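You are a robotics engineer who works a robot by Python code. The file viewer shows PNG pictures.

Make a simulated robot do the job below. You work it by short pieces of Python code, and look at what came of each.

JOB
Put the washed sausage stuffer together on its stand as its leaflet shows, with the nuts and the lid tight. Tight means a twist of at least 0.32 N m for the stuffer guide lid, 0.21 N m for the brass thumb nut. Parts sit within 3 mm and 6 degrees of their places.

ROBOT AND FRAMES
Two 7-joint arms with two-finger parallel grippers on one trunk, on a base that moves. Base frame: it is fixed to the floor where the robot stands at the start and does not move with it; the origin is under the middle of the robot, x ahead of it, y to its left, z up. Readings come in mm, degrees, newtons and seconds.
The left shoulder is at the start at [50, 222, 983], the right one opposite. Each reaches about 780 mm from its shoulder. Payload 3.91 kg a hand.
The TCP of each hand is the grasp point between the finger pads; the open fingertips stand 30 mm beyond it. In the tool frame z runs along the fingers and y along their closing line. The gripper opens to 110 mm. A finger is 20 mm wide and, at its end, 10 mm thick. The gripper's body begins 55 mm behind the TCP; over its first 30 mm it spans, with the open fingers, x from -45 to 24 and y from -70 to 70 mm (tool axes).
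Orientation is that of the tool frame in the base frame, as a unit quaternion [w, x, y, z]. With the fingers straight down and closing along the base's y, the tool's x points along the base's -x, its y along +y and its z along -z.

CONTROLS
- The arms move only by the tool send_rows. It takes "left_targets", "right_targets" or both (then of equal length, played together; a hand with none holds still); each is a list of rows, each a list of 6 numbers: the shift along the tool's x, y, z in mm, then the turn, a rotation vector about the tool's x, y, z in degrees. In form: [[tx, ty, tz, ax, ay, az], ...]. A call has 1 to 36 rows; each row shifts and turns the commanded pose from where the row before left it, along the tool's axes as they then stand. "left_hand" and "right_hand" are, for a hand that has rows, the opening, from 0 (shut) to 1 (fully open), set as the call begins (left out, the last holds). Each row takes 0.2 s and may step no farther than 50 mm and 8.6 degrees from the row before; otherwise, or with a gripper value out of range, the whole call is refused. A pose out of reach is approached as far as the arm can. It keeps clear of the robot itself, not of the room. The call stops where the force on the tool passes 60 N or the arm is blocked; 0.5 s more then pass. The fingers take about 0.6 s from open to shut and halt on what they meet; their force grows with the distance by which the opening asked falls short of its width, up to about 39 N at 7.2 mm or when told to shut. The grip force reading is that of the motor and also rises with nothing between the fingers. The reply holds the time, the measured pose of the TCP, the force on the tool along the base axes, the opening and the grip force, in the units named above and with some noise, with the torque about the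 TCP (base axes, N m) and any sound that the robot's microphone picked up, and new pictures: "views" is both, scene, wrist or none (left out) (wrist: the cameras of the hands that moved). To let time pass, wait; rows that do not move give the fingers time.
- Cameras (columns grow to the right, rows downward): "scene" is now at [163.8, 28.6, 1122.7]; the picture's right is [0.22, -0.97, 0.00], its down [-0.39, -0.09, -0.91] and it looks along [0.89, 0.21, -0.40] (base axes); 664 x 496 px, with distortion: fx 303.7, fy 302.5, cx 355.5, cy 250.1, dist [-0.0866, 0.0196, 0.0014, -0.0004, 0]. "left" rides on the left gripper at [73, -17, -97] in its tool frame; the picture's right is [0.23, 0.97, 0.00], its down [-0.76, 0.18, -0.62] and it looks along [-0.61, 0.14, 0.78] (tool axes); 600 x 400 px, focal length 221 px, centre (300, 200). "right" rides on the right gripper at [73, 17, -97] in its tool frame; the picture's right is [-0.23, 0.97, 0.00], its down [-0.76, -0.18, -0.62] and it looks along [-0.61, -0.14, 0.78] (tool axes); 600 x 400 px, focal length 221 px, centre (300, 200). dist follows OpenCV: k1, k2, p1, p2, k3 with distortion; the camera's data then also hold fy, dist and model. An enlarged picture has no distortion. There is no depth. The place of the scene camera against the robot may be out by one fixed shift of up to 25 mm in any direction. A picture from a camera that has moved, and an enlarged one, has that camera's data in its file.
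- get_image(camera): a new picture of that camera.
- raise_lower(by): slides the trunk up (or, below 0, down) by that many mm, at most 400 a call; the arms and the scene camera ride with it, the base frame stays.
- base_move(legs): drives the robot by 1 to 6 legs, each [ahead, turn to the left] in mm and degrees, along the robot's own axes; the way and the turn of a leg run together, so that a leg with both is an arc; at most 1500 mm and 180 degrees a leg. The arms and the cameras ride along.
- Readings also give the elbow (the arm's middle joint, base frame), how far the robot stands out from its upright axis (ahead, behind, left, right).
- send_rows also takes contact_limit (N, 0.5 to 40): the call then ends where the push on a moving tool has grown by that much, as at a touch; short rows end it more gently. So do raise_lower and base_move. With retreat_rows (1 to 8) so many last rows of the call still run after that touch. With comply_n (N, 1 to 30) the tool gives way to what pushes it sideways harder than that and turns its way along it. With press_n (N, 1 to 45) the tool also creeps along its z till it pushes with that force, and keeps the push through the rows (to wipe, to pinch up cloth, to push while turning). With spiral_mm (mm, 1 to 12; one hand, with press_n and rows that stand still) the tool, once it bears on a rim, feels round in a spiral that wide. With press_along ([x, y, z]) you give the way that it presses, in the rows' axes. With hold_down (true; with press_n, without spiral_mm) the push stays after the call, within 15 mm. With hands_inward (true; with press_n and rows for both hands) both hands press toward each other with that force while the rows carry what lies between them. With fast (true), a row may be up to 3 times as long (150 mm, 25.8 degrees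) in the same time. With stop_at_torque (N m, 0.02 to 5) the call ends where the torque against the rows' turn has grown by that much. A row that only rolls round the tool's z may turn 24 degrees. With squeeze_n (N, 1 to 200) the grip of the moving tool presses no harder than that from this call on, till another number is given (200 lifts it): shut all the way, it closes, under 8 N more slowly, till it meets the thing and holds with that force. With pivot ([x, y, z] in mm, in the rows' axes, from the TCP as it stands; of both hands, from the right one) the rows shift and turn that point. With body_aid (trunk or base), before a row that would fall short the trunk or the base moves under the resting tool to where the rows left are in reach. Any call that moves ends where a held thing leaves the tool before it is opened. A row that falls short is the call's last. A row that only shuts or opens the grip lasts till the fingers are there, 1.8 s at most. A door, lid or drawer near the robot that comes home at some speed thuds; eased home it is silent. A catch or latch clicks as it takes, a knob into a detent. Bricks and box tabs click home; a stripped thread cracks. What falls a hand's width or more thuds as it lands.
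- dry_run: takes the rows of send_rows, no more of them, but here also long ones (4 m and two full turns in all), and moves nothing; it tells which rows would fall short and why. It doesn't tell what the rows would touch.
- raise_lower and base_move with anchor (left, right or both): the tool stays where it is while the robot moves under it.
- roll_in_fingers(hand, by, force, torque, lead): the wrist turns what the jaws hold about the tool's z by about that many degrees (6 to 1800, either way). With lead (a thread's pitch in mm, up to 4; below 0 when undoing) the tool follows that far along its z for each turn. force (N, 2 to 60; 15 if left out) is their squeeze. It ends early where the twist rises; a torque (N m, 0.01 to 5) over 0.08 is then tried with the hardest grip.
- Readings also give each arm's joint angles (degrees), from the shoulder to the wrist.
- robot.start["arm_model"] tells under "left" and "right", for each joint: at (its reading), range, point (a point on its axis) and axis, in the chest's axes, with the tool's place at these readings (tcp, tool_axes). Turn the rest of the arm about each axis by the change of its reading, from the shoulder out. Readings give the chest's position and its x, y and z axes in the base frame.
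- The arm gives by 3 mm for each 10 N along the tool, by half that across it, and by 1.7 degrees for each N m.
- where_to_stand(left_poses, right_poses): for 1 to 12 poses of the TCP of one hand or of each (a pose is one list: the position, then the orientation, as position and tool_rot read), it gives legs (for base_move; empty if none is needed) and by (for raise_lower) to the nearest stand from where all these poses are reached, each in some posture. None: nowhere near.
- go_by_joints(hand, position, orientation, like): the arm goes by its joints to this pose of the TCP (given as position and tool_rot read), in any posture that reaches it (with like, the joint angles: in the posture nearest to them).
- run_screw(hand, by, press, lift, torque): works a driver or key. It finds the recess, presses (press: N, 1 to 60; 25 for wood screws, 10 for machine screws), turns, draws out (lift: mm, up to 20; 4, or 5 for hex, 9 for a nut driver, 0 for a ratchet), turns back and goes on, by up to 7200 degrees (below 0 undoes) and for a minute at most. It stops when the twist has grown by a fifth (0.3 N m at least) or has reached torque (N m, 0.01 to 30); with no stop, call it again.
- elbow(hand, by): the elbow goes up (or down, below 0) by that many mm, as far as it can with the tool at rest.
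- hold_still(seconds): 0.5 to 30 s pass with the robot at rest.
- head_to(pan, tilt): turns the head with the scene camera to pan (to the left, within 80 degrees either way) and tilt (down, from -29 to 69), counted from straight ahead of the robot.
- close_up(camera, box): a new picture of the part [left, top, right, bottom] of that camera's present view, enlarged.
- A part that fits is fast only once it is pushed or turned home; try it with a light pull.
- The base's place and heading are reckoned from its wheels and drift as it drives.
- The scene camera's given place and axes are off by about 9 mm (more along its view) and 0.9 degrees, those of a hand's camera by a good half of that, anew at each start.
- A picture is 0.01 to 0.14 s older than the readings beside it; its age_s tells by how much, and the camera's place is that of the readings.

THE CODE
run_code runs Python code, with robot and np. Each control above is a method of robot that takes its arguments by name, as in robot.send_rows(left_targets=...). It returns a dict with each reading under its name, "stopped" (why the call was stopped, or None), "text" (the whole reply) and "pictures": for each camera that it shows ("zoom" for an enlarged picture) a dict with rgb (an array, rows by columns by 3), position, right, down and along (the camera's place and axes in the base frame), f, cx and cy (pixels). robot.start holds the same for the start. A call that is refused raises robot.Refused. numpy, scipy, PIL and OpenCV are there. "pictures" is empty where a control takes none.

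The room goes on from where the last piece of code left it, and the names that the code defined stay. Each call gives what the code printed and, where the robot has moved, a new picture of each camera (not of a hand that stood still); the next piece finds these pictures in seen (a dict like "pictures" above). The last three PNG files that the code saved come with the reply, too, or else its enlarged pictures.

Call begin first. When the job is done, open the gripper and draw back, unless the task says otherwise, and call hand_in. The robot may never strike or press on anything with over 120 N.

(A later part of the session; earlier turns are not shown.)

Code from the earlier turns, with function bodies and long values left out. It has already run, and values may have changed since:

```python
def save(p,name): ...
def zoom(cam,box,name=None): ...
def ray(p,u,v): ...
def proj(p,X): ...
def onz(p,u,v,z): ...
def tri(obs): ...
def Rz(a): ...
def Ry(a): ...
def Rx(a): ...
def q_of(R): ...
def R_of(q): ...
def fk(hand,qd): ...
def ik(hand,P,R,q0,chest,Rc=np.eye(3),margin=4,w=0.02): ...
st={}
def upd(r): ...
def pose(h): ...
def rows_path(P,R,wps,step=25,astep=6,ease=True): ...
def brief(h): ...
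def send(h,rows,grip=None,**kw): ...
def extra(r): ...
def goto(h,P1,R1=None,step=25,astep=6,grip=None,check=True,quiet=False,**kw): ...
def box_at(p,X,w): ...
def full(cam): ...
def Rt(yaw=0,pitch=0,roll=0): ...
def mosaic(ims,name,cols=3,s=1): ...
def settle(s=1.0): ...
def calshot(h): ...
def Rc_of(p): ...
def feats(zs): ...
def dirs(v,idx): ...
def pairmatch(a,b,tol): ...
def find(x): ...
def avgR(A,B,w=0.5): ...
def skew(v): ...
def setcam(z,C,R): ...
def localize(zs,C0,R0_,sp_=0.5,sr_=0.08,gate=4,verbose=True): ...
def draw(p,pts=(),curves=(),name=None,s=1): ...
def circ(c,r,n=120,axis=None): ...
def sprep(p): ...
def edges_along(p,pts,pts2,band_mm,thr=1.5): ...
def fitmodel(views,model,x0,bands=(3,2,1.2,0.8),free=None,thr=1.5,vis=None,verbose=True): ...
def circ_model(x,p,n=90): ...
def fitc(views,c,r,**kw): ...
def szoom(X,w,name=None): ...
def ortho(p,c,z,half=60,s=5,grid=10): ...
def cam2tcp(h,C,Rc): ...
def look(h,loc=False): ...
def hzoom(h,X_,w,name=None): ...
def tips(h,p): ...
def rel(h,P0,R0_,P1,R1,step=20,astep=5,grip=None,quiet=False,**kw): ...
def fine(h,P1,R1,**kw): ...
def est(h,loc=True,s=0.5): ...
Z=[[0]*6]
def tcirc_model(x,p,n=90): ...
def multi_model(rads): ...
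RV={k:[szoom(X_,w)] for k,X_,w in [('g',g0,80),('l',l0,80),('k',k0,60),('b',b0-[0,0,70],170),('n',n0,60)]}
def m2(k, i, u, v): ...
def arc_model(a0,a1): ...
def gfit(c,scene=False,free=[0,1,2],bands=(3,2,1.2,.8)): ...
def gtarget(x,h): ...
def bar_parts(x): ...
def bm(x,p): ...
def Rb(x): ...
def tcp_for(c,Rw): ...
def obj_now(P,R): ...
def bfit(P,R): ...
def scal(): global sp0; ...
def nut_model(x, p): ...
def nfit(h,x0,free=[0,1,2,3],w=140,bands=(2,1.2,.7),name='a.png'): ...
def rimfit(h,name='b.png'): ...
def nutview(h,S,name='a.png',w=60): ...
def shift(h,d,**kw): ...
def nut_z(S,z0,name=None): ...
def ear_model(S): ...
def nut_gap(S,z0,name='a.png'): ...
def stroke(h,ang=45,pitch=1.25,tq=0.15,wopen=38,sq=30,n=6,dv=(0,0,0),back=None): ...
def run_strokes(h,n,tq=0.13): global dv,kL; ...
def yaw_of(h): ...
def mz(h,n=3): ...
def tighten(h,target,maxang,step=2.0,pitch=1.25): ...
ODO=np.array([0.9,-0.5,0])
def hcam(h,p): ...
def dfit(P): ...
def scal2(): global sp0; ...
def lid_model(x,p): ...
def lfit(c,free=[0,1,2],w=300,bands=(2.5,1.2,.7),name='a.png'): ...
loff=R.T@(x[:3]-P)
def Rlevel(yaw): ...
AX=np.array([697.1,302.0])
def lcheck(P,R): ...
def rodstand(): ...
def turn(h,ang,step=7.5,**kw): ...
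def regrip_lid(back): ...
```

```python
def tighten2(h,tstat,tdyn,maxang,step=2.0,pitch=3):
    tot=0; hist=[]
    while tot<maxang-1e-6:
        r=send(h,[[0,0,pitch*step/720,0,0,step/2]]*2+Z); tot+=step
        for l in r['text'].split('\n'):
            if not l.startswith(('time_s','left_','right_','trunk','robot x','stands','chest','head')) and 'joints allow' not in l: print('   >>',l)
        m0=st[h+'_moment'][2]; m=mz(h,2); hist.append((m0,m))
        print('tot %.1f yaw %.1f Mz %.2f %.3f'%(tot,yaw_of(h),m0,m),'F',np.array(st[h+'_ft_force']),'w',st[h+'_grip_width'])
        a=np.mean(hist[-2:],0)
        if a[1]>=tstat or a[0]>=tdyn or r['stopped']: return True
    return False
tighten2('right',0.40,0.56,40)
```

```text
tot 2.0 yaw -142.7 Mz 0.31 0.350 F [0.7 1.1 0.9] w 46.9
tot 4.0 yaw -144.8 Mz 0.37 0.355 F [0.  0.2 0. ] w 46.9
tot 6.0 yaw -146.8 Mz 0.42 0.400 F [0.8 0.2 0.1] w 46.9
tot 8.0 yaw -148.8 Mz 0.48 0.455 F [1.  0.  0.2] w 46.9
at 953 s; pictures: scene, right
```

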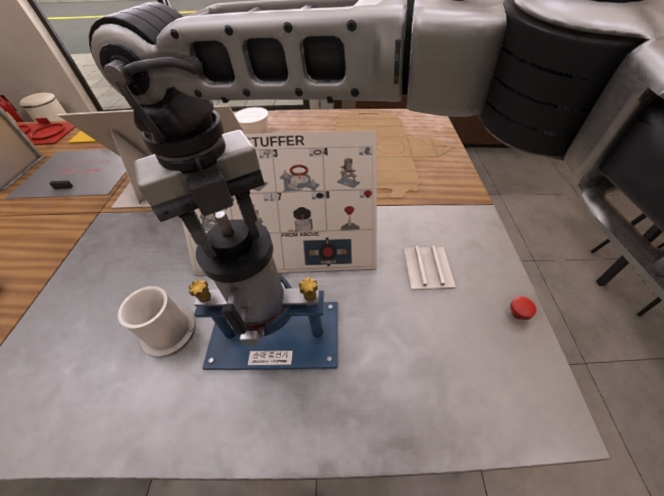

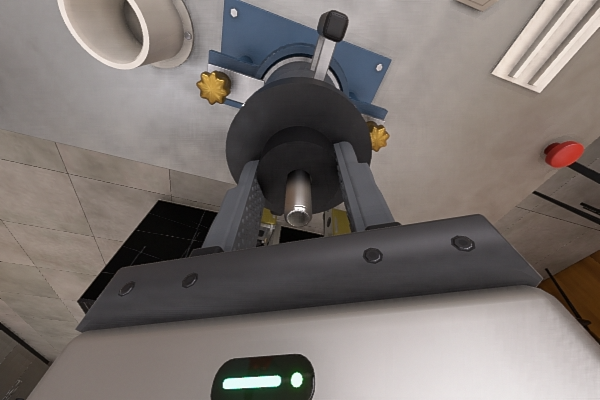

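```python
send('right',Z*4,grip=66/110); brief('right'); P,R=pose('right')
rel('right',P,R,P+[0,0,75],R,step=8,contact_limit=4)
send('right',[[0,0,0,0,0,-15]]*4); P,R=est('right'); scal()
vs=[hzoom('right',[*AX,1060],220),szoom([*AX,1050],110)]
send('right',[[0,0,0,0,0,-15]]*5); P,R=est('right'); vs.append(hzoom('right',[*AX,1060],220))
xl=fitmodel(vs,lid_model,[*AX,1052,0,0],thr=1.0); ROD=fitc(vs,[*AX,1083.6],5.56,free=[0,1,2],bands=(2,1.2,.7))
mosaic([draw(p,curves=[lid_model(xl,p)[0],circ(ROD[:3],5.56,50)]) for p in vs],'a.png',2)
goto('right',[700,60,1160],Rt(-20))
zoom('scene',[335,180,380,225],'b.png')
mosaic([p['rgb'] for p in RV['k']],'c.png',2)
```

```text
right P [ 696.4  302.7 1062.5] yaw,pitch,roll [-149.26    0.05    0.25] F [0.3 0.  0.3] M [ 0.02  0.02 -0.01] w 65.8 gf 0.1 stop: None
right P [ 697.3  302.8 1137.9] yaw,pitch,roll [-149.26   -0.06    0.22] F [-0.7  0.   0.3] M [-0.01 -0.01 -0.02] w 65.8 gf 0.1 stop: None
   loc n 134 inl 102 med mm 0.33 d [-0.03 -0.02  0.08 -0.03 -0.74 -0.21]
   est right [ 696.8   302.99 1136.85] [-89.36  -0.05   0.18] F [ 0.6 -0.3 -0.3]
   loc n 230 inl 212 med mm 0.18 d [-0.04 -0.    0.    0.39 -0.09  0.36]
   scene at [ 436.61  147.53 1322.48] given [ 433.2  169.6 1317.1]
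   loc n 137 inl 119 med mm 0.19 d [ 0.03  0.04  0.   -0.02  0.19 -0.42]
   est right [ 697.95  301.63 1136.7 ] [-14.45  -0.15   0.07] F [0.4 0.  0.9]
   fit [ 697.13  301.9  1051.8    -0.06   -0.1 ] n 478 inl 325 med 0.12
   fit [ 696.92  301.93 1083.93    5.56] n 236 inl 160 med 0.19
   >> right joints allow a turn about the tool's z of: [290.0, -80.0]
right P [ 701.2   58.8 1158.3] yaw,pitch,roll [-19.92   0.21  -0.15] F [ 0.3  0.4 -0.7] M [-0.01 -0.02  0.01] w 65.8 gf 0.0 stop: None
at 964 s; pictures: scene, right, a.png, b.png, c.png
```

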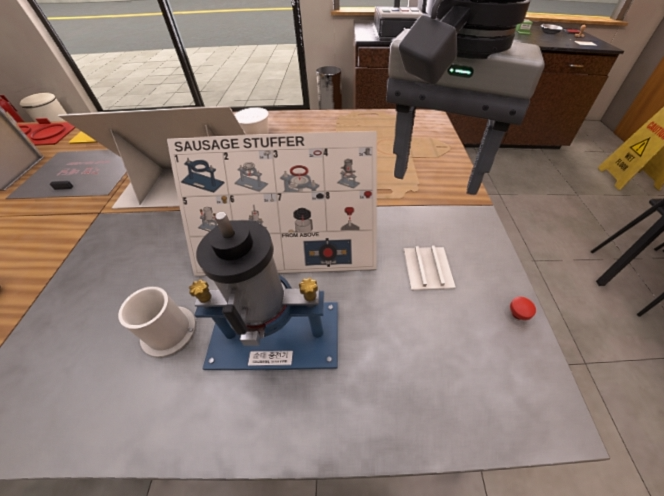

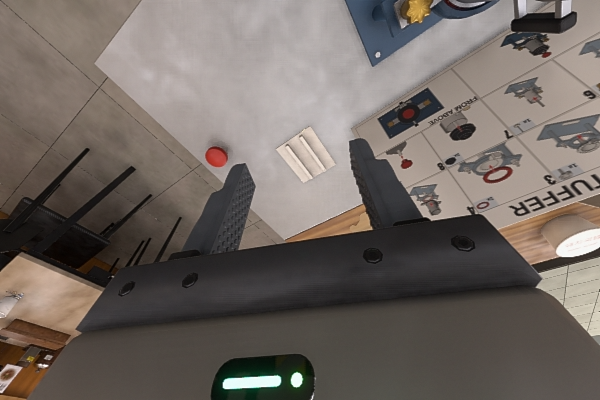

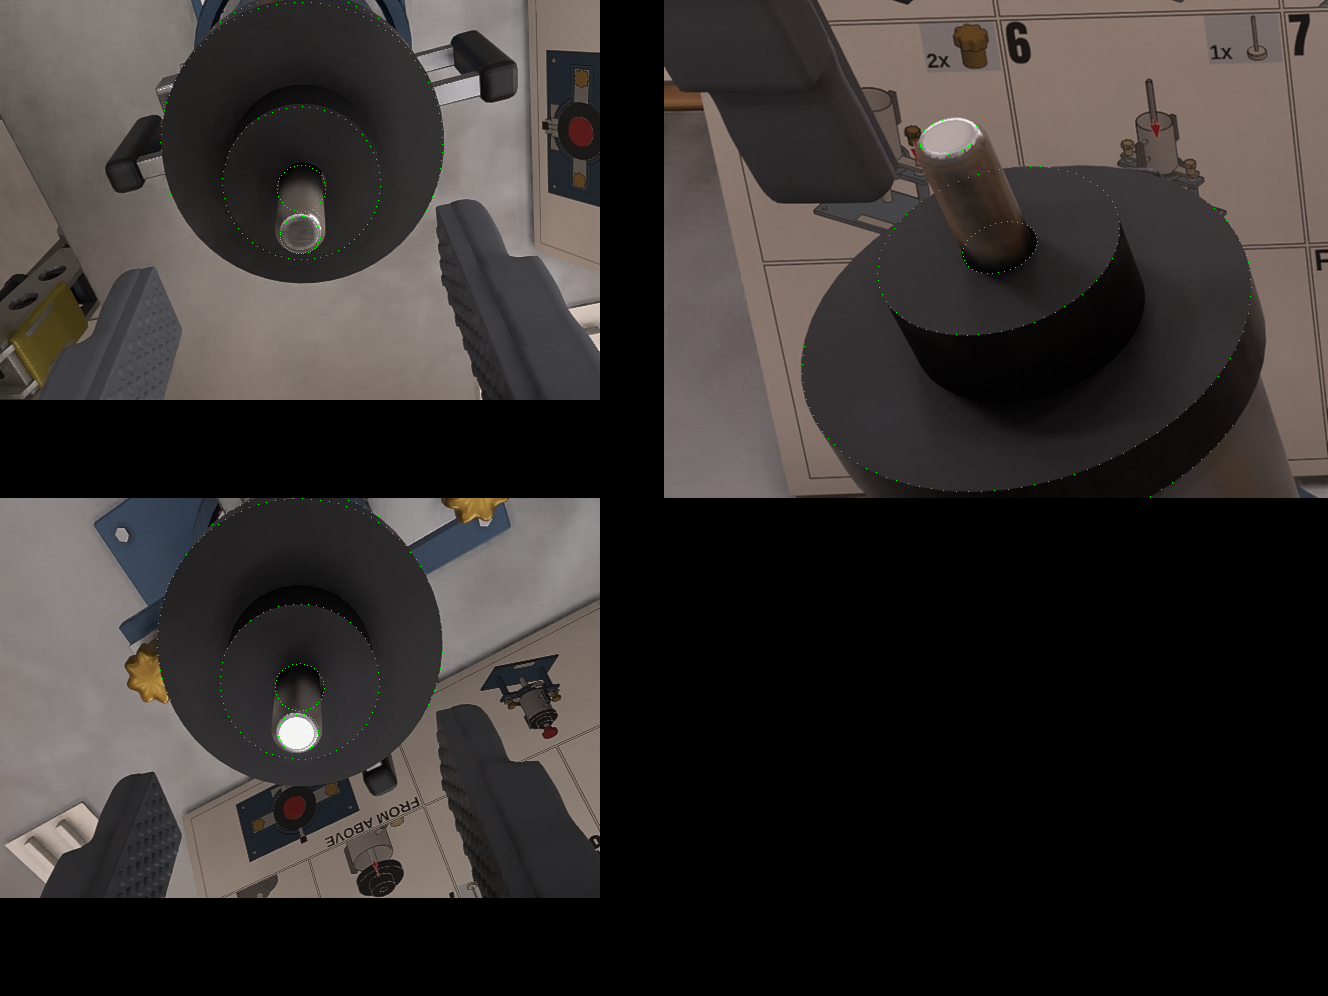

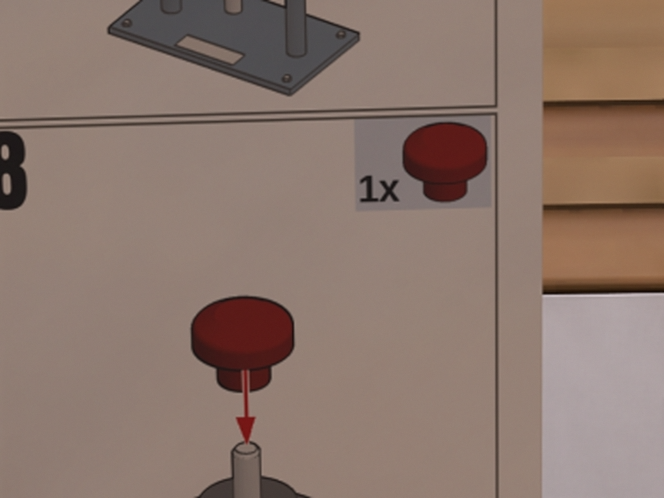

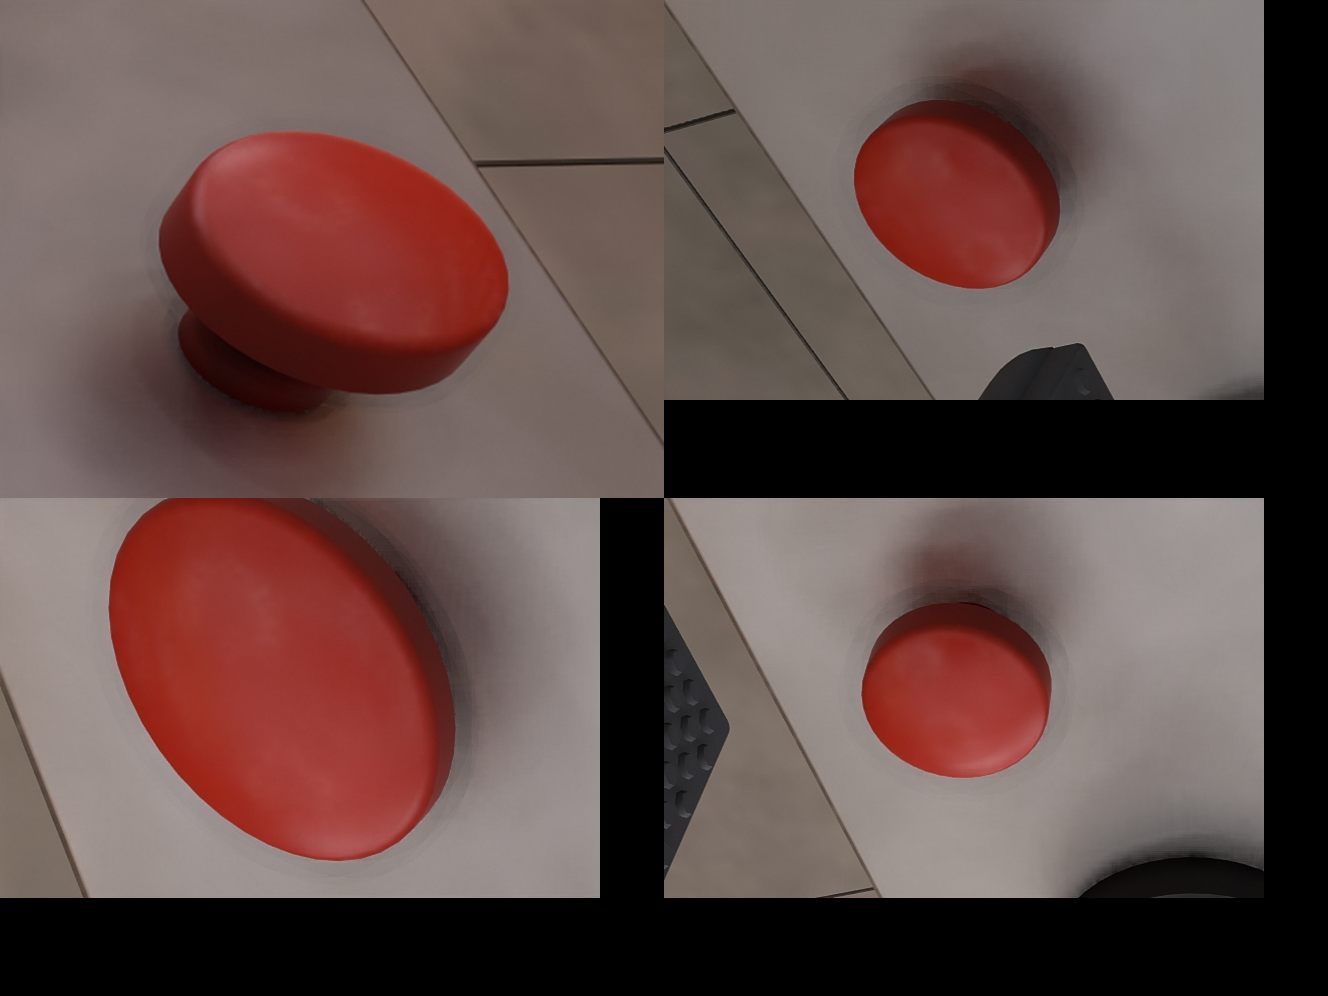

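```python
def knob_model(x,p):
    # x: base centre(3), head radius, top edge height, bottom edge height, tilt x, tilt y
    Rr=Rx(x[6])@Ry(x[7]); c=np.array(x[:3]); v=p['position']-c
    if 'a0' not in p: p['a0']=np.arctan2(v[1],v[0])
    A=[];B=[]
    for r_,dz,a0,a1,n in((x[3],x[4],105,255,60),(x[3],x[5],-70,70,60)):
        a=p['a0']+np.radians(np.linspace(a0,a1,n)); f=lambda a:c+np.stack([r_*np.cos(a),r_*np.sin(a),dz+0*a],1)@Rr.T
        A.append(f(a));B.append(f(a+.01))
    return np.vstack(A),np.vstack(B)
KV=RV['k']
xk=fitmodel(KV,knob_model,[735,-202,760.7,23.5,31,21,0,0],free=[0,1,3,4,5],bands=(3,2,1,.6))
v=KV[0]['position']-xk[:3]; a0=np.degrees(np.arctan2(v[1],v[0]))
ks=fitmodel(KV[:1],arc_model(a0-70,a0+70),[*xk[:3],12],free=[3],bands=(2,1,.6))
mosaic([draw(p,curves=[knob_model(xk,p)[0],circ(ks[:3],ks[3],40)]) for p in KV],'b.png',2,0.7)
def kfit(c,w=200,free=[0,1,2],name='a.png',bands=(2.5,1.2,.7)):
    z=hzoom('right',np.array(c)+[0,0,25],w); x=fitmodel([z],knob_model,[*c,*xk[3:6],0,0],free=free,bands=bands)
    draw(z,curves=[knob_model(x,z)[0]],name=name,s=1.2); return x,z
Rg=Rt(-20)
goto('right',[730,-170,980],Rg,grip=68/110); goto('right',[*(xk[:2]-ODO[:2]),860],Rg,step=15); P,R=est('right',False)
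x,z=kfit(xk[:3])
```

```text
fit [ 737.84 -204.23  760.7    24.95   30.36   20.12    0.      0.  ] n 431 inl 371 med 0.13
   fit [ 737.84 -204.23  760.7    12.82] n 37 inl 36 med 0.05
   >> right joints allow a turn about the tool's z of: [290.0, -40.0]
right P [ 730.9 -169.9  978.4] yaw,pitch,roll [-19.92   0.19  -0.27] F [ 0.4  0.2 -0.1] M [0.   0.02 0.  ] w 68.0 gf 0.0 stop: None
   >> right joints allow a turn about the tool's z of: [300.0, -40.0]
right P [ 734.8 -201.7  861. ] yaw,pitch,roll [-19.81  -0.17   0.38] F [-0.3 -0.3 -0.7] M [ 0.   -0.02  0.  ] w 68.0 gf 0.1 stop: None
   est right [ 735.67 -202.2   861.57] [-19.89  -0.19   0.56] F [-0.8  0.   0.2]
   fit [ 738.2  -203.24  760.     24.95   30.36   20.12    0.      0.  ] n 120 inl 120 med 0.04
at 970 s; pictures: scene, right, b.png, a.png
```

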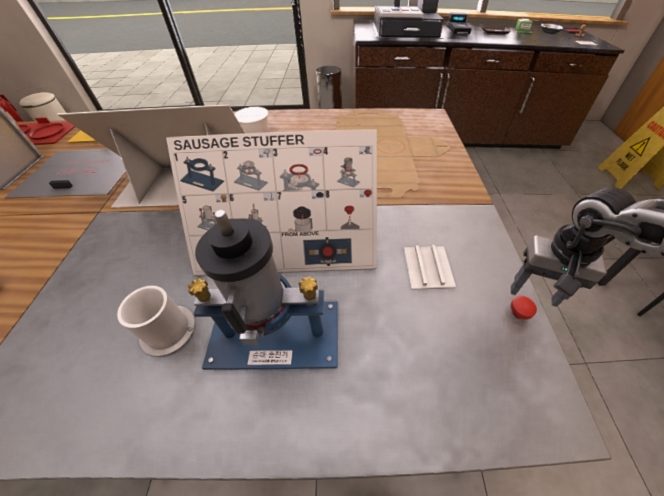

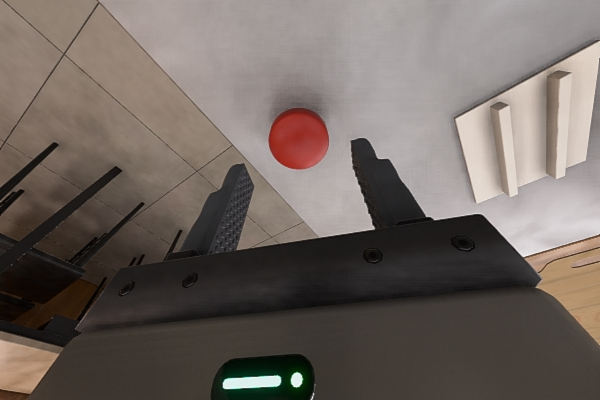

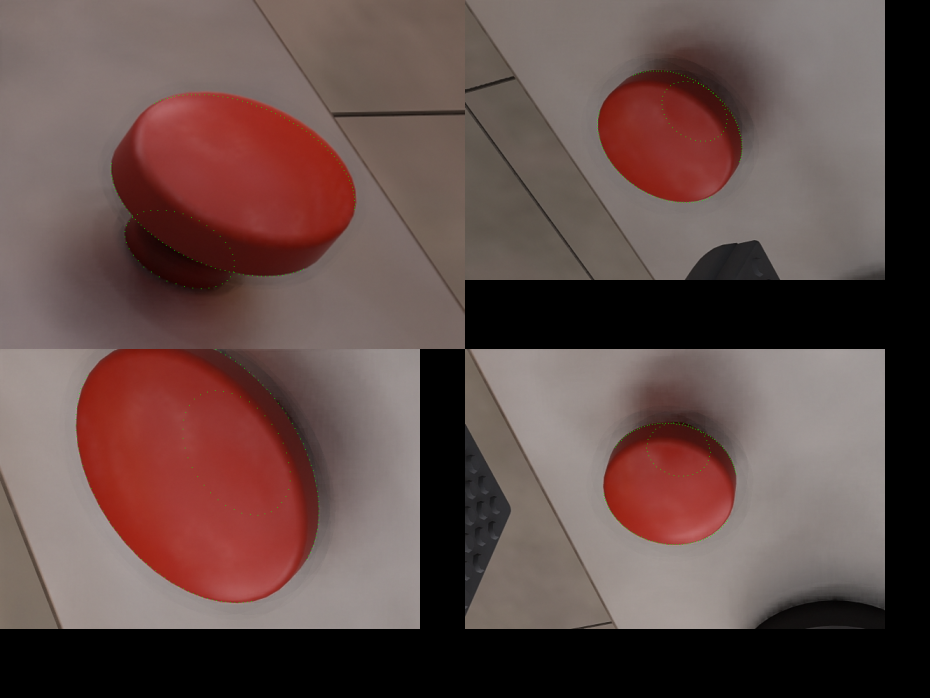

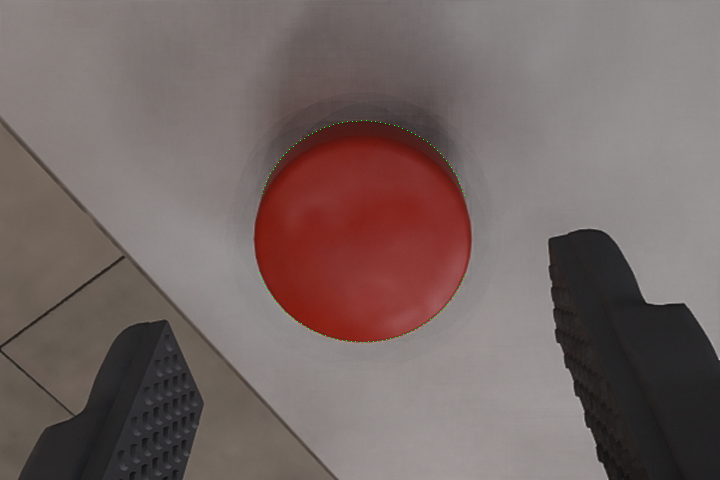

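```python
fine('right',x[:3]+[0,0,43],Rg,step=5,contact_limit=4); P,R=est('right',False); x,z=kfit(x[:3],w=260)
for i in range(2):
    d=R.T@(x[:3]-P)-[0.3,0.3,43]; print(d)
    if np.linalg.norm(d[:2])<0.5: break
    send('right',[[d[0],d[1],0,0,0,0]]+Z); P,R=est('right',False); x,z=kfit(x[:3],w=260)
send('right',Z*4,grip=0,squeeze_n=8); brief('right')
send('right',Z*3,grip=0,squeeze_n=200); brief('right')
rel('right',P,R,P+[0,0,30],R,step=6); P,R=est('right',False,1)
x,z=kfit(P+R@[0.3,0.3,43],w=260); koff=R.T@(x[:3]-P); print(koff)
scal(); z2=szoom(x[:3]+[0,0,20],70); draw(z2,curves=[knob_model(x,z2)[0],circ(x[:3],12.8)],name='b.png')
```

```text
right P [ 737.7 -202.6  803.7] yaw,pitch,roll [-20.15  -0.45   0.08] F [ 0.4 -0.6 -0.3] M [0.01 0.01 0.03] w 68.0 gf 0.1 stop: None
   est right [ 738.94 -203.47  803.47] [-20.2   -0.31   0.13] F [0.2 0.1 0.2]
   fit [ 737.85 -203.76  761.29   24.95   30.36   20.12    0.      0.  ] n 120 inl 119 med 0.09
[ 0.86 -1.04 -0.83]
   est right [ 738.56 -204.47  803.77] [-20.28  -0.32   0.15] F [ 0.  -0.3 -0.2]
   fit [ 738.56 -203.65  761.61   24.95   30.36   20.12    0.      0.  ] n 120 inl 120 med 0.08
[ 0.22  0.35 -0.84]
right P [ 737.8 -203.6  803.7] yaw,pitch,roll [-20.15  -0.45   0.08] F [0.5 0.1 0.1] M [ 0.03  0.01 -0.01] w 48.6 gf 5.6 stop: None
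right P [ 737.8 -203.6  803.7] yaw,pitch,roll [-20.15  -0.45   0.08] F [-0.1  0.7 -0.8] M [ 0.01 -0.02  0.05] w 47.9 gf 38.4 stop: None
right P [ 736.4 -203.7  834.3] yaw,pitch,roll [-20.15  -0.45   0.08] F [-0.2  0.2  0.7] M [0.   0.01 0.  ] w 47.9 gf 38.5 stop: None
   est right [ 737.11 -203.94  833.54] [-20.25  -0.26   0.19] F [ 0.   0.  -0.4]
   fit [ 736.89 -203.38  791.52   24.95   30.36   20.12    0.      0.  ] n 116 inl 110 med 0.06
[ 0.6   0.3  42.02]
   loc n 247 inl 225 med mm 0.18 d [-0.01 -0.01 -0.    0.1  -0.1   0.12]
   scene at [ 436.71  147.43 1322.6 ] given [ 433.2  169.6 1317.2]
at 981 s; pictures: scene, right, a.png, b.png
```

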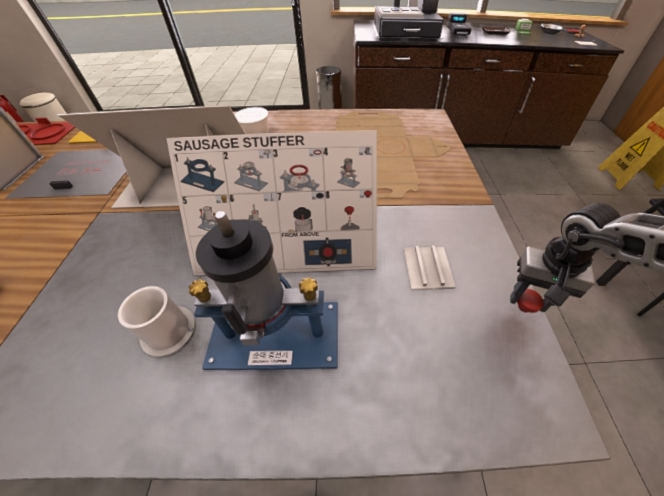

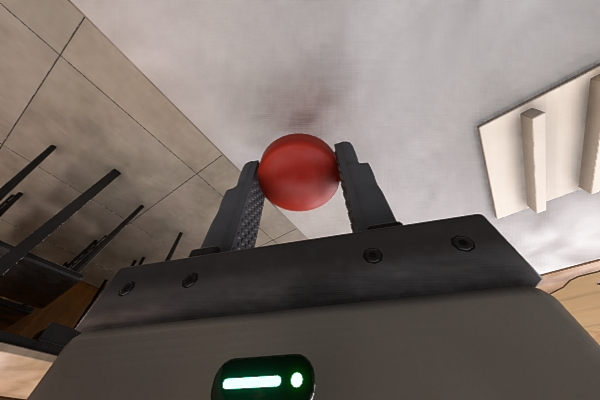

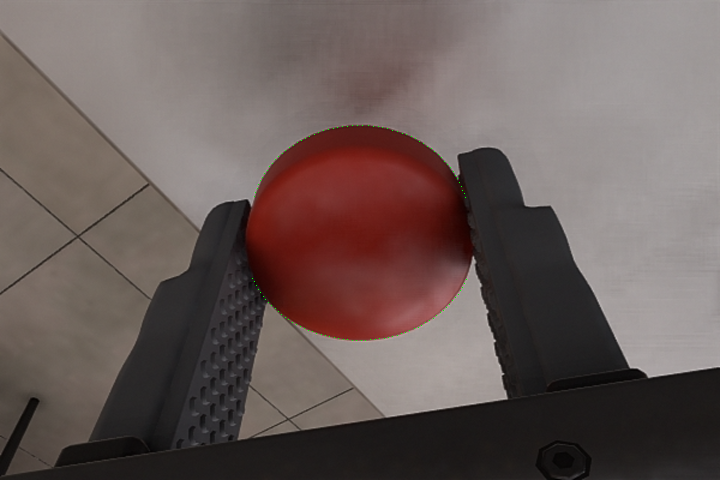

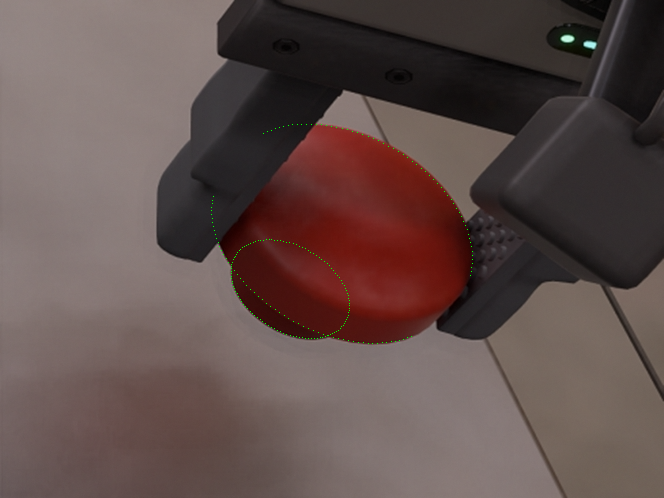

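```python
goto('right',[720,-140,1160],Rt(-10),step=22); goto('right',[700,100,1165],Rt(10),step=22)
Rk=Rt(20); goto('right',[696.5,302,1160],Rk,step=15); P,R=est('right'); scal()
RT=np.array([696.95,301.92,1083.8])
fine('right',RT+[0,0,6]-Rk@koff,Rk,step=4,contact_limit=3); P,R=est('right')
def kcheck(P,R):
    x,z=kfit(P+R@koff,w=260); z2=szoom(x[:3]+[0,0,0],90)
    x2=fitmodel([z,z2],knob_model,x,free=[0,1,2],bands=(1.5,1,.7))
    print('knob-rod',x[:3]-RT,x2[:3]-RT,'in hand',R.T@(x[:3]-P))
    mosaic([draw(p,curves=[knob_model(x,p)[0],circ(x[:3],12.8),circ([*AX,1051.8],24.95),circ(RT,5.56,40)]) for p in(z,z2)],'a.png',2); return x,x2
x,x2=kcheck(P,R)
```

```text
>> right joints allow a turn about the tool's z of: [300.0, -40.0]
right P [ 723.6 -141.8 1160.4] yaw,pitch,roll [-10.33   0.57  -0.05] F [-0.1  0.6 -0.2] M [0.03 0.01 0.  ] w 47.9 gf 38.2 stop: None
   >> right joints allow a turn about the tool's z of: [320.0, -60.0]
right P [ 698.3  102.5 1162.8] yaw,pitch,roll [10.1  -0.24  0.09] F [ 0.3  0.9 -1.2] M [ 0.    0.01 -0.02] w 47.9 gf 38.1 stop: None
   >> right joints allow a turn about the tool's z of: [310.0, -50.0]
right P [ 698.1  303.  1160.3] yaw,pitch,roll [19.92  0.04 -0.23] F [-0.3 -0.1 -0.2] M [ 0.02 -0.02  0.  ] w 47.9 gf 38.2 stop: None
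   loc n 59 inl 51 med mm 0.27 d [-0.02 -0.06  0.04  0.28 -0.09 -0.89]
   est right [ 698.56  300.91 1161.24] [19.93  0.37 -0.03] F [-0.3  0.5 -0.3]
   loc n 241 inl 214 med mm 0.19 d [ 0.08  0.02  0.01 -0.67  0.35 -0.28]
   scene at [ 436.04  147.77 1322.32] given [ 433.3  169.6 1317.5]
right P [ 695.9  302.9 1129.6] yaw,pitch,roll [20.04 -0.07 -0.25] F [-0.4 -0.5 -1.1] M [-0.02  0.    0.01] w 47.9 gf 38.2 stop: None
   loc n 61 inl 59 med mm 0.22 d [-0.06 -0.09  0.07  0.33 -0.04 -0.03]
   est right [ 697.53  302.84 1130.39] [19.96 -0.09 -0.2 ] F [ 0.4 -0.2 -0.4]
   fit [ 696.93  302.96 1088.41   24.95   30.36   20.12    0.      0.  ] n 115 inl 105 med 0.08
   fit [ 696.84  302.95 1088.6    24.95   30.36   20.12    0.      0.  ] n 184 inl 145 med 0.13
knob-rod [-0.02  1.04  4.61] [-0.11  1.03  4.8 ] in hand [ 0.59  0.46 41.99]
at 995 s; pictures: scene, right, a.png
```

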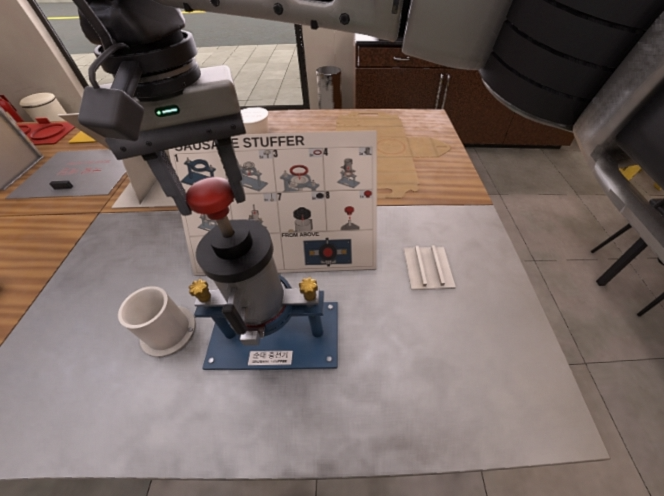

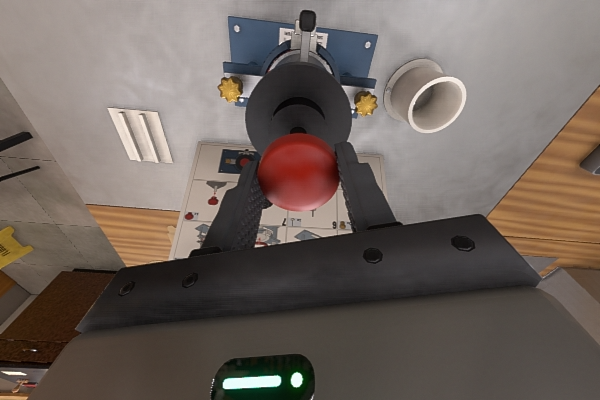

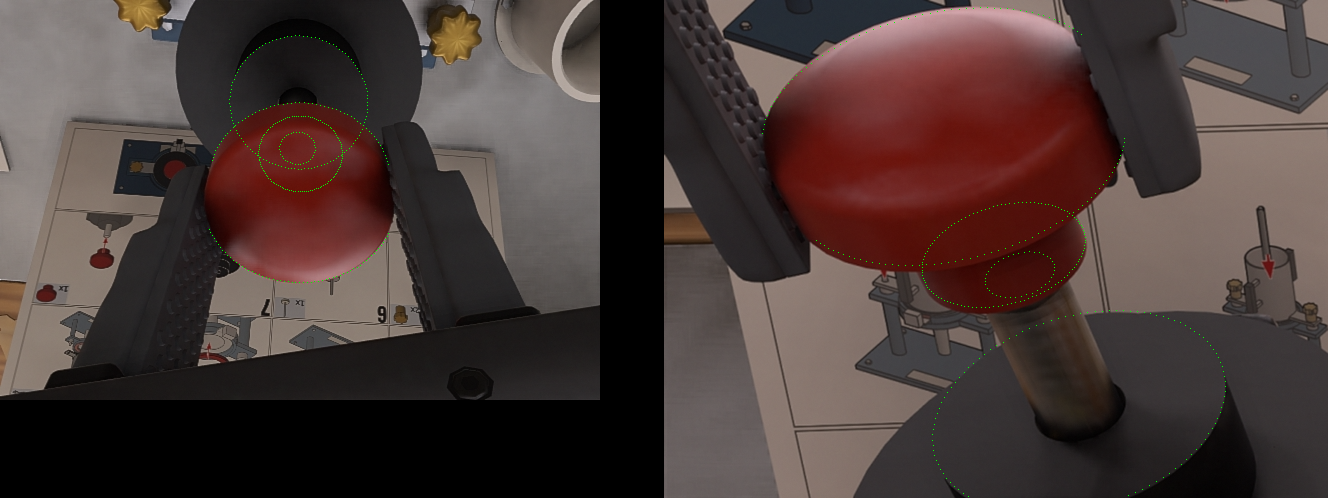

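```python
rel('right',P,R,P+[0,-1.0,-2],R,step=1,contact_limit=3); P,R=est('right'); x,x2=kcheck(P,R)
d=x2[:2]-RT[:2]
if np.linalg.norm(d)>0.45: rel('right',P,R,P-[*d,0],R,step=2)
r=rel('right',P,R,P+[0,0,-24],R,step=0.8,contact_limit=4); P,R=est('right'); x,x2=kcheck(P,R); brief('right')
```

```text
right P [ 695.4  303.8 1130. ] yaw,pitch,roll [20.04 -0.07 -0.25] F [-0.2  0.5  0.1] M [0.03 0.01 0.  ] w 47.9 gf 37.6 stop: None
   loc n 65 inl 58 med mm 0.26 d [-0.   -0.06  0.03  0.13 -0.41 -0.29]
   est right [ 696.61  302.21 1129.14] [19.89 -0.07 -0.26] F [-0.4 -0.4  0.4]
   fit [ 696.    302.33 1087.2    24.95   30.36   20.12    0.      0.  ] n 116 inl 106 med 0.09
   fit [ 695.95  302.33 1087.33   24.95   30.36   20.12    0.      0.  ] n 188 inl 142 med 0.12
knob-rod [-0.95  0.41  3.4 ] [-1.    0.41  3.53] in hand [ 0.58  0.51 41.94]
right P [ 696.8  302.  1128.7] yaw,pitch,roll [20.04 -0.07 -0.25] F [-0.4  0.2  0.3] M [0.   0.02 0.  ] w 47.9 gf 38.3 stop: None
   >> heard: snap
   >> stopped in row 24 (right hand): the force on the tool changed by as much as was asked; the commanded pose now lies on the row's line, as far along as the tool got
right P [ 697.   302.5 1113.2] yaw,pitch,roll [19.92 -0.11 -0.02] F [-0.3  0.2  0.6] M [ 0.14  0.03 -0.02] w 47.9 gf 38.4 stop: stopped in row 24 (right hand): the force on the tool changed by as much as was asked; the commanded pose now lies on the row's line, as far along as the tool got
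   loc n 52 inl 47 med mm 0.24 d [ 0.05  0.01 -0.   -0.34  0.48 -0.05]
   est right [ 698.31  300.83 1113.56] [20.06  0.03  0.26] F [-1.   0.5 -0.4]
   fit [ 697.65  301.13 1071.47   24.95   30.36   20.12    0.      0.  ] n 115 inl 108 med 0.06
   fit [ 697.57  301.15 1071.64   24.95   30.36   20.12    0.      0.  ] n 177 inl 145 med 0.07
knob-rod [  0.7   -0.79 -12.33] [  0.62  -0.77 -12.16] in hand [ 0.49  0.32 42.09]
right P [ 697.8  300.8 1113.6] yaw,pitch,roll [20.15  0.07  0.25] F [-1.   0.5 -0.4] M [0.18 0.11 0.02] w 47.9 gf 38.1 stop: None
at 1003 s; pictures: scene, right, a.png
```

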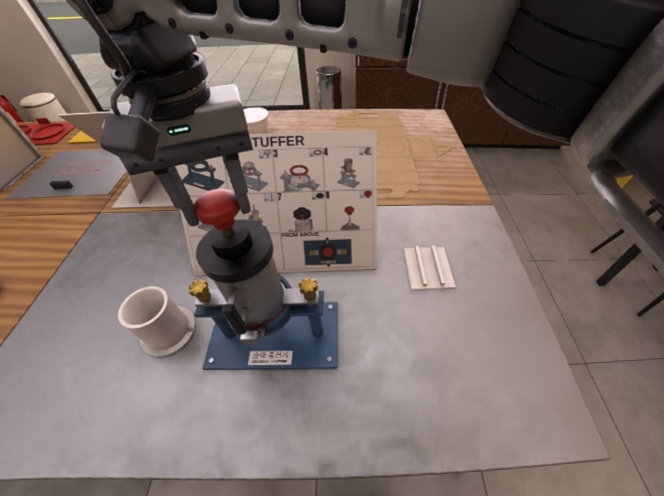

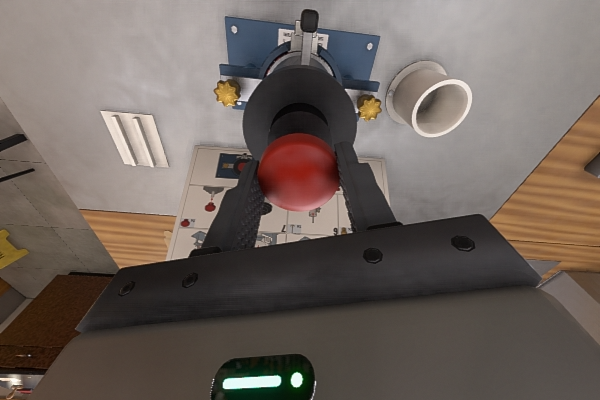

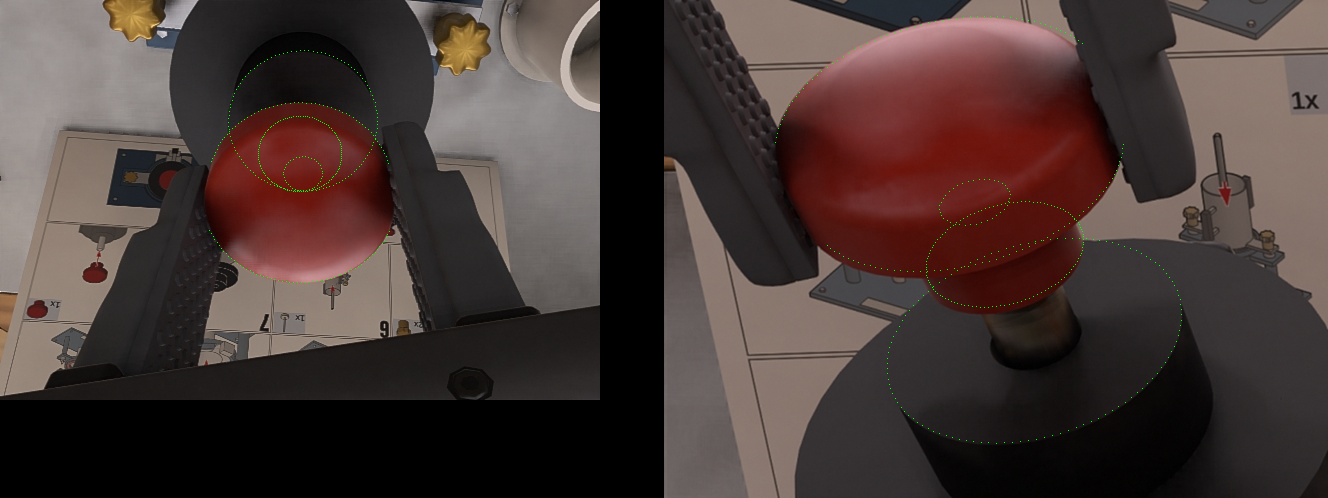

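```python
shift('right',[-0.5,0.6,0]); brief('right')
r=send('right',Z*12,press_n=15); brief('right'); extra(r)
P,R=est('right'); x,x2=kcheck(P,R)
F=st['right_ft_force'][2]; shift('right',[0,0,max(F,0)*0.3]); brief('right')
P,R=est('right'); x,x2=kcheck(P,R)
r=shift('right',[0,0,4]); extra(r); settle(1); brief('right'); P,R=est('right'); x,x2=kcheck(P,R)
```

```text
right P [ 696.   302.5 1112.8] yaw,pitch,roll [20.04  0.02 -0.11] F [ 0.  -0.3 -0.5] M [0.06 0.07 0.03] w 47.9 gf 38.3 stop: None
right P [ 696.6  302.  1113.7] yaw,pitch,roll [20.04 -0.25  0.07] F [-2.2 -1.6 16.7] M [ 0.04  0.1  -0.03] w 47.9 gf 38.0 stop: None
   >> right joints allow a turn about the tool's z of: [300.0, -50.0]
   loc n 56 inl 54 med mm 0.19 d [ 0.    0.04  0.06  0.18  0.13 -0.42]
   est right [ 697.26  301.63 1113.39] [19.94 -0.23  0.06] F [-2.6 -1.3 15.3]
   fit [ 696.61  301.89 1071.5    24.95   30.36   20.12    0.      0.  ] n 112 inl 101 med 0.08
   fit [ 696.62  301.89 1071.46   24.95   30.36   20.12    0.      0.  ] n 203 inl 149 med 0.13
knob-rod [ -0.34  -0.03 -12.3 ] [ -0.33  -0.03 -12.34] in hand [ 0.68  0.42 41.89]
right P [ 697.6  302.5 1113.6] yaw,pitch,roll [20.04 -0.09 -0.13] F [-0.3 -0.4  5.8] M [0.05 0.06 0.  ] w 47.9 gf 38.3 stop: None
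   loc n 57 inl 52 med mm 0.24 d [ 0.01 -0.01  0.03 -0.1   0.11  0.  ]
   est right [ 697.77  302.33 1113.43] [19.96 -0.07 -0.08] F [-0.6 -1.1  5.4]
   fit [ 697.15  302.51 1071.46   24.95   30.36   20.12    0.      0.  ] n 113 inl 104 med 0.08
   fit [ 697.14  302.49 1071.47   24.95   30.36   20.12    0.      0.  ] n 191 inl 155 med 0.12
knob-rod [  0.2    0.59 -12.34] [  0.19   0.57 -12.33] in hand [ 0.58  0.44 41.96]
   >> right joints allow a turn about the tool's z of: [300.0, -50.0]
right P [ 697.8  302.9 1113.9] yaw,pitch,roll [20.04 -0.09 -0.13] F [ 0.3 -0.4 -2.3] M [ 0.01  0.   -0.02] w 47.9 gf 38.3 stop: None
   loc n 59 inl 54 med mm 0.21 d [ 0.   -0.01  0.04  0.15 -0.05 -0.43]
   est right [ 697.95  302.46 1113.76] [19.96 -0.06 -0.17] F [ 0.1 -0.7 -2.8]
   fit [ 697.31  302.61 1071.83   24.95   30.36   20.12    0.      0.  ] n 113 inl 101 med 0.08
   fit [ 697.25  302.61 1071.93   24.95   30.36   20.12    0.      0.  ] n 184 inl 149 med 0.09
knob-rod [  0.36   0.69 -11.97] [  0.3    0.69 -11.87] in hand [ 0.59  0.48 41.92]
at 1010 s; pictures: scene, a.png
```

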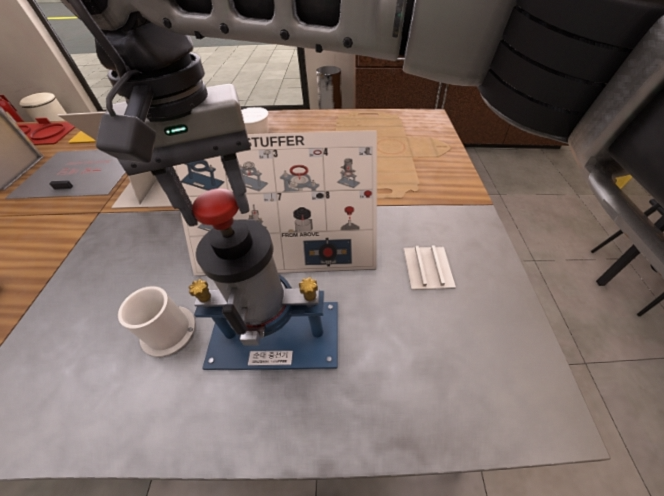

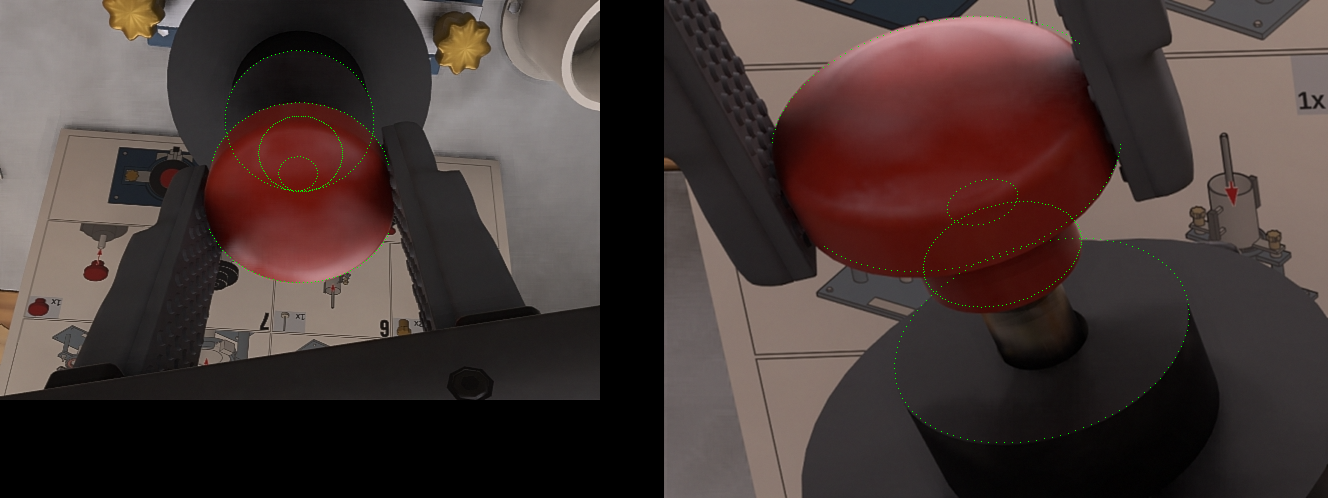

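```python
r=shift('right',[-0.2,-0.5,3]); settle(1); brief('right'); P,R=est('right'); x,x2=kcheck(P,R)
r=rel('right',P,R,P+[0,0,-7],R,step=0.7,contact_limit=5); settle(0.5); brief('right')
if st['right_ft_force'][2]<-1: shift('right',[0,0,-1.0]); brief('right')
P,R=est('right'); x,x2=kcheck(P,R)
send('right',Z*4,grip=72/110); brief('right')
rel('right',P,R,P+[0,0,60],R,step=8,contact_limit=4); P,R=est('right'); scal()
z=hzoom('right',[*AX,1095],220); z2=szoom([*AX,1080],100)
xf=fitmodel([z,z2],knob_model,[*AX,1071.4,*xk[3:6],0,0],free=[0,1,2,6,7],bands=(2,1,.7))
mosaic([draw(p,curves=[knob_model(xf,p)[0]]) for p in(z,z2)],'a.png',2)
```

```text
right P [ 697.4  301.7 1116.3] yaw,pitch,roll [20.04 -0.09 -0.13] F [-0.2 -0.2 -3.7] M [-0.01  0.   -0.01] w 47.9 gf 37.5 stop: None
   loc n 60 inl 55 med mm 0.29 d [-0.03  0.01  0.02 -0.13  0.52  0.  ]
   est right [ 698.33  302.14 1116.3 ] [19.98 -0.04 -0.12] F [ 0.  -0.2 -2.7]
   fit [ 697.68  302.31 1074.38   24.95   30.36   20.12    0.      0.  ] n 115 inl 103 med 0.07
   fit [ 697.54  302.35 1074.63   24.95   30.36   20.12    0.      0.  ] n 180 inl 145 med 0.08
knob-rod [ 0.73  0.39 -9.42] [ 0.59  0.43 -9.17] in hand [ 0.58  0.47 41.92]
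   >> stopped in row 11 (right hand): the force on the tool changed by as much as was asked; the commanded pose now lies on the row's line, as far along as the tool got
right P [ 696.7  302.1 1113.4] yaw,pitch,roll [20.04 -0.23 -0.04] F [-0.8  0.7  0.2] M [0.12 0.02 0.  ] w 47.9 gf 38.4 stop: stopped in row 11 (right hand): the force on the tool changed by as much as was asked; the commanded pose now lies on the row's line, as far along as the tool got
right P [ 696.6  301.7 1113.3] yaw,pitch,roll [20.04 -0.27  0.19] F [-0.1 -0.2 -0.2] M [ 0.17  0.01 -0.05] w 47.9 gf 38.7 stop: None
   loc n 56 inl 49 med mm 0.22 d [-0.03 -0.04 -0.02  0.18 -0.09 -0.06]
   est right [ 697.41  300.82 1113.56] [19.98 -0.2   0.1 ] F [ 0.4  1.  -0.4]
   fit [ 696.78  301.08 1071.62   24.95   30.36   20.12    0.      0.  ] n 112 inl 103 med 0.07
   fit [ 696.83  301.07 1071.5    24.95   30.36   20.12    0.      0.  ] n 180 inl 146 med 0.10
knob-rod [ -0.17  -0.84 -12.18] [ -0.12  -0.85 -12.3 ] in hand [ 0.66  0.39 41.94]
right P [ 696.7  301.6 1113.3] yaw,pitch,roll [20.04 -0.27  0.19] F [ 0.1 -0.8  0.1] M [0.01 0.03 0.02] w 71.9 gf 0.1 stop: None
right P [ 696.7  302.4 1172.9] yaw,pitch,roll [20.04 -0.27  0.19] F [ 0.5 -0.4 -0.9] M [-0.04  0.    0.  ] w 71.9 gf 0.0 stop: None
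   loc n 151 inl 134 med mm 0.26 d [-0.01 -0.05  0.06 -0.05 -0.13  0.03]
   est right [ 698.14  301.09 1172.86] [19.98 -0.23  0.07] F [ 0.3 -0.7 -0.3]
   loc n 224 inl 203 med mm 0.19 d [-0.05 -0.04 -0.01  0.39 -0.48  0.33]
   scene at [ 436.44  147.29 1322.65] given [ 433.2  169.6 1317.5]
   fit [ 697.58  301.6  1070.93   24.95   30.36   20.12    1.2    -1.67] n 236 inl 220 med 0.09
at 1021 s; pictures: scene, right, a.png
```

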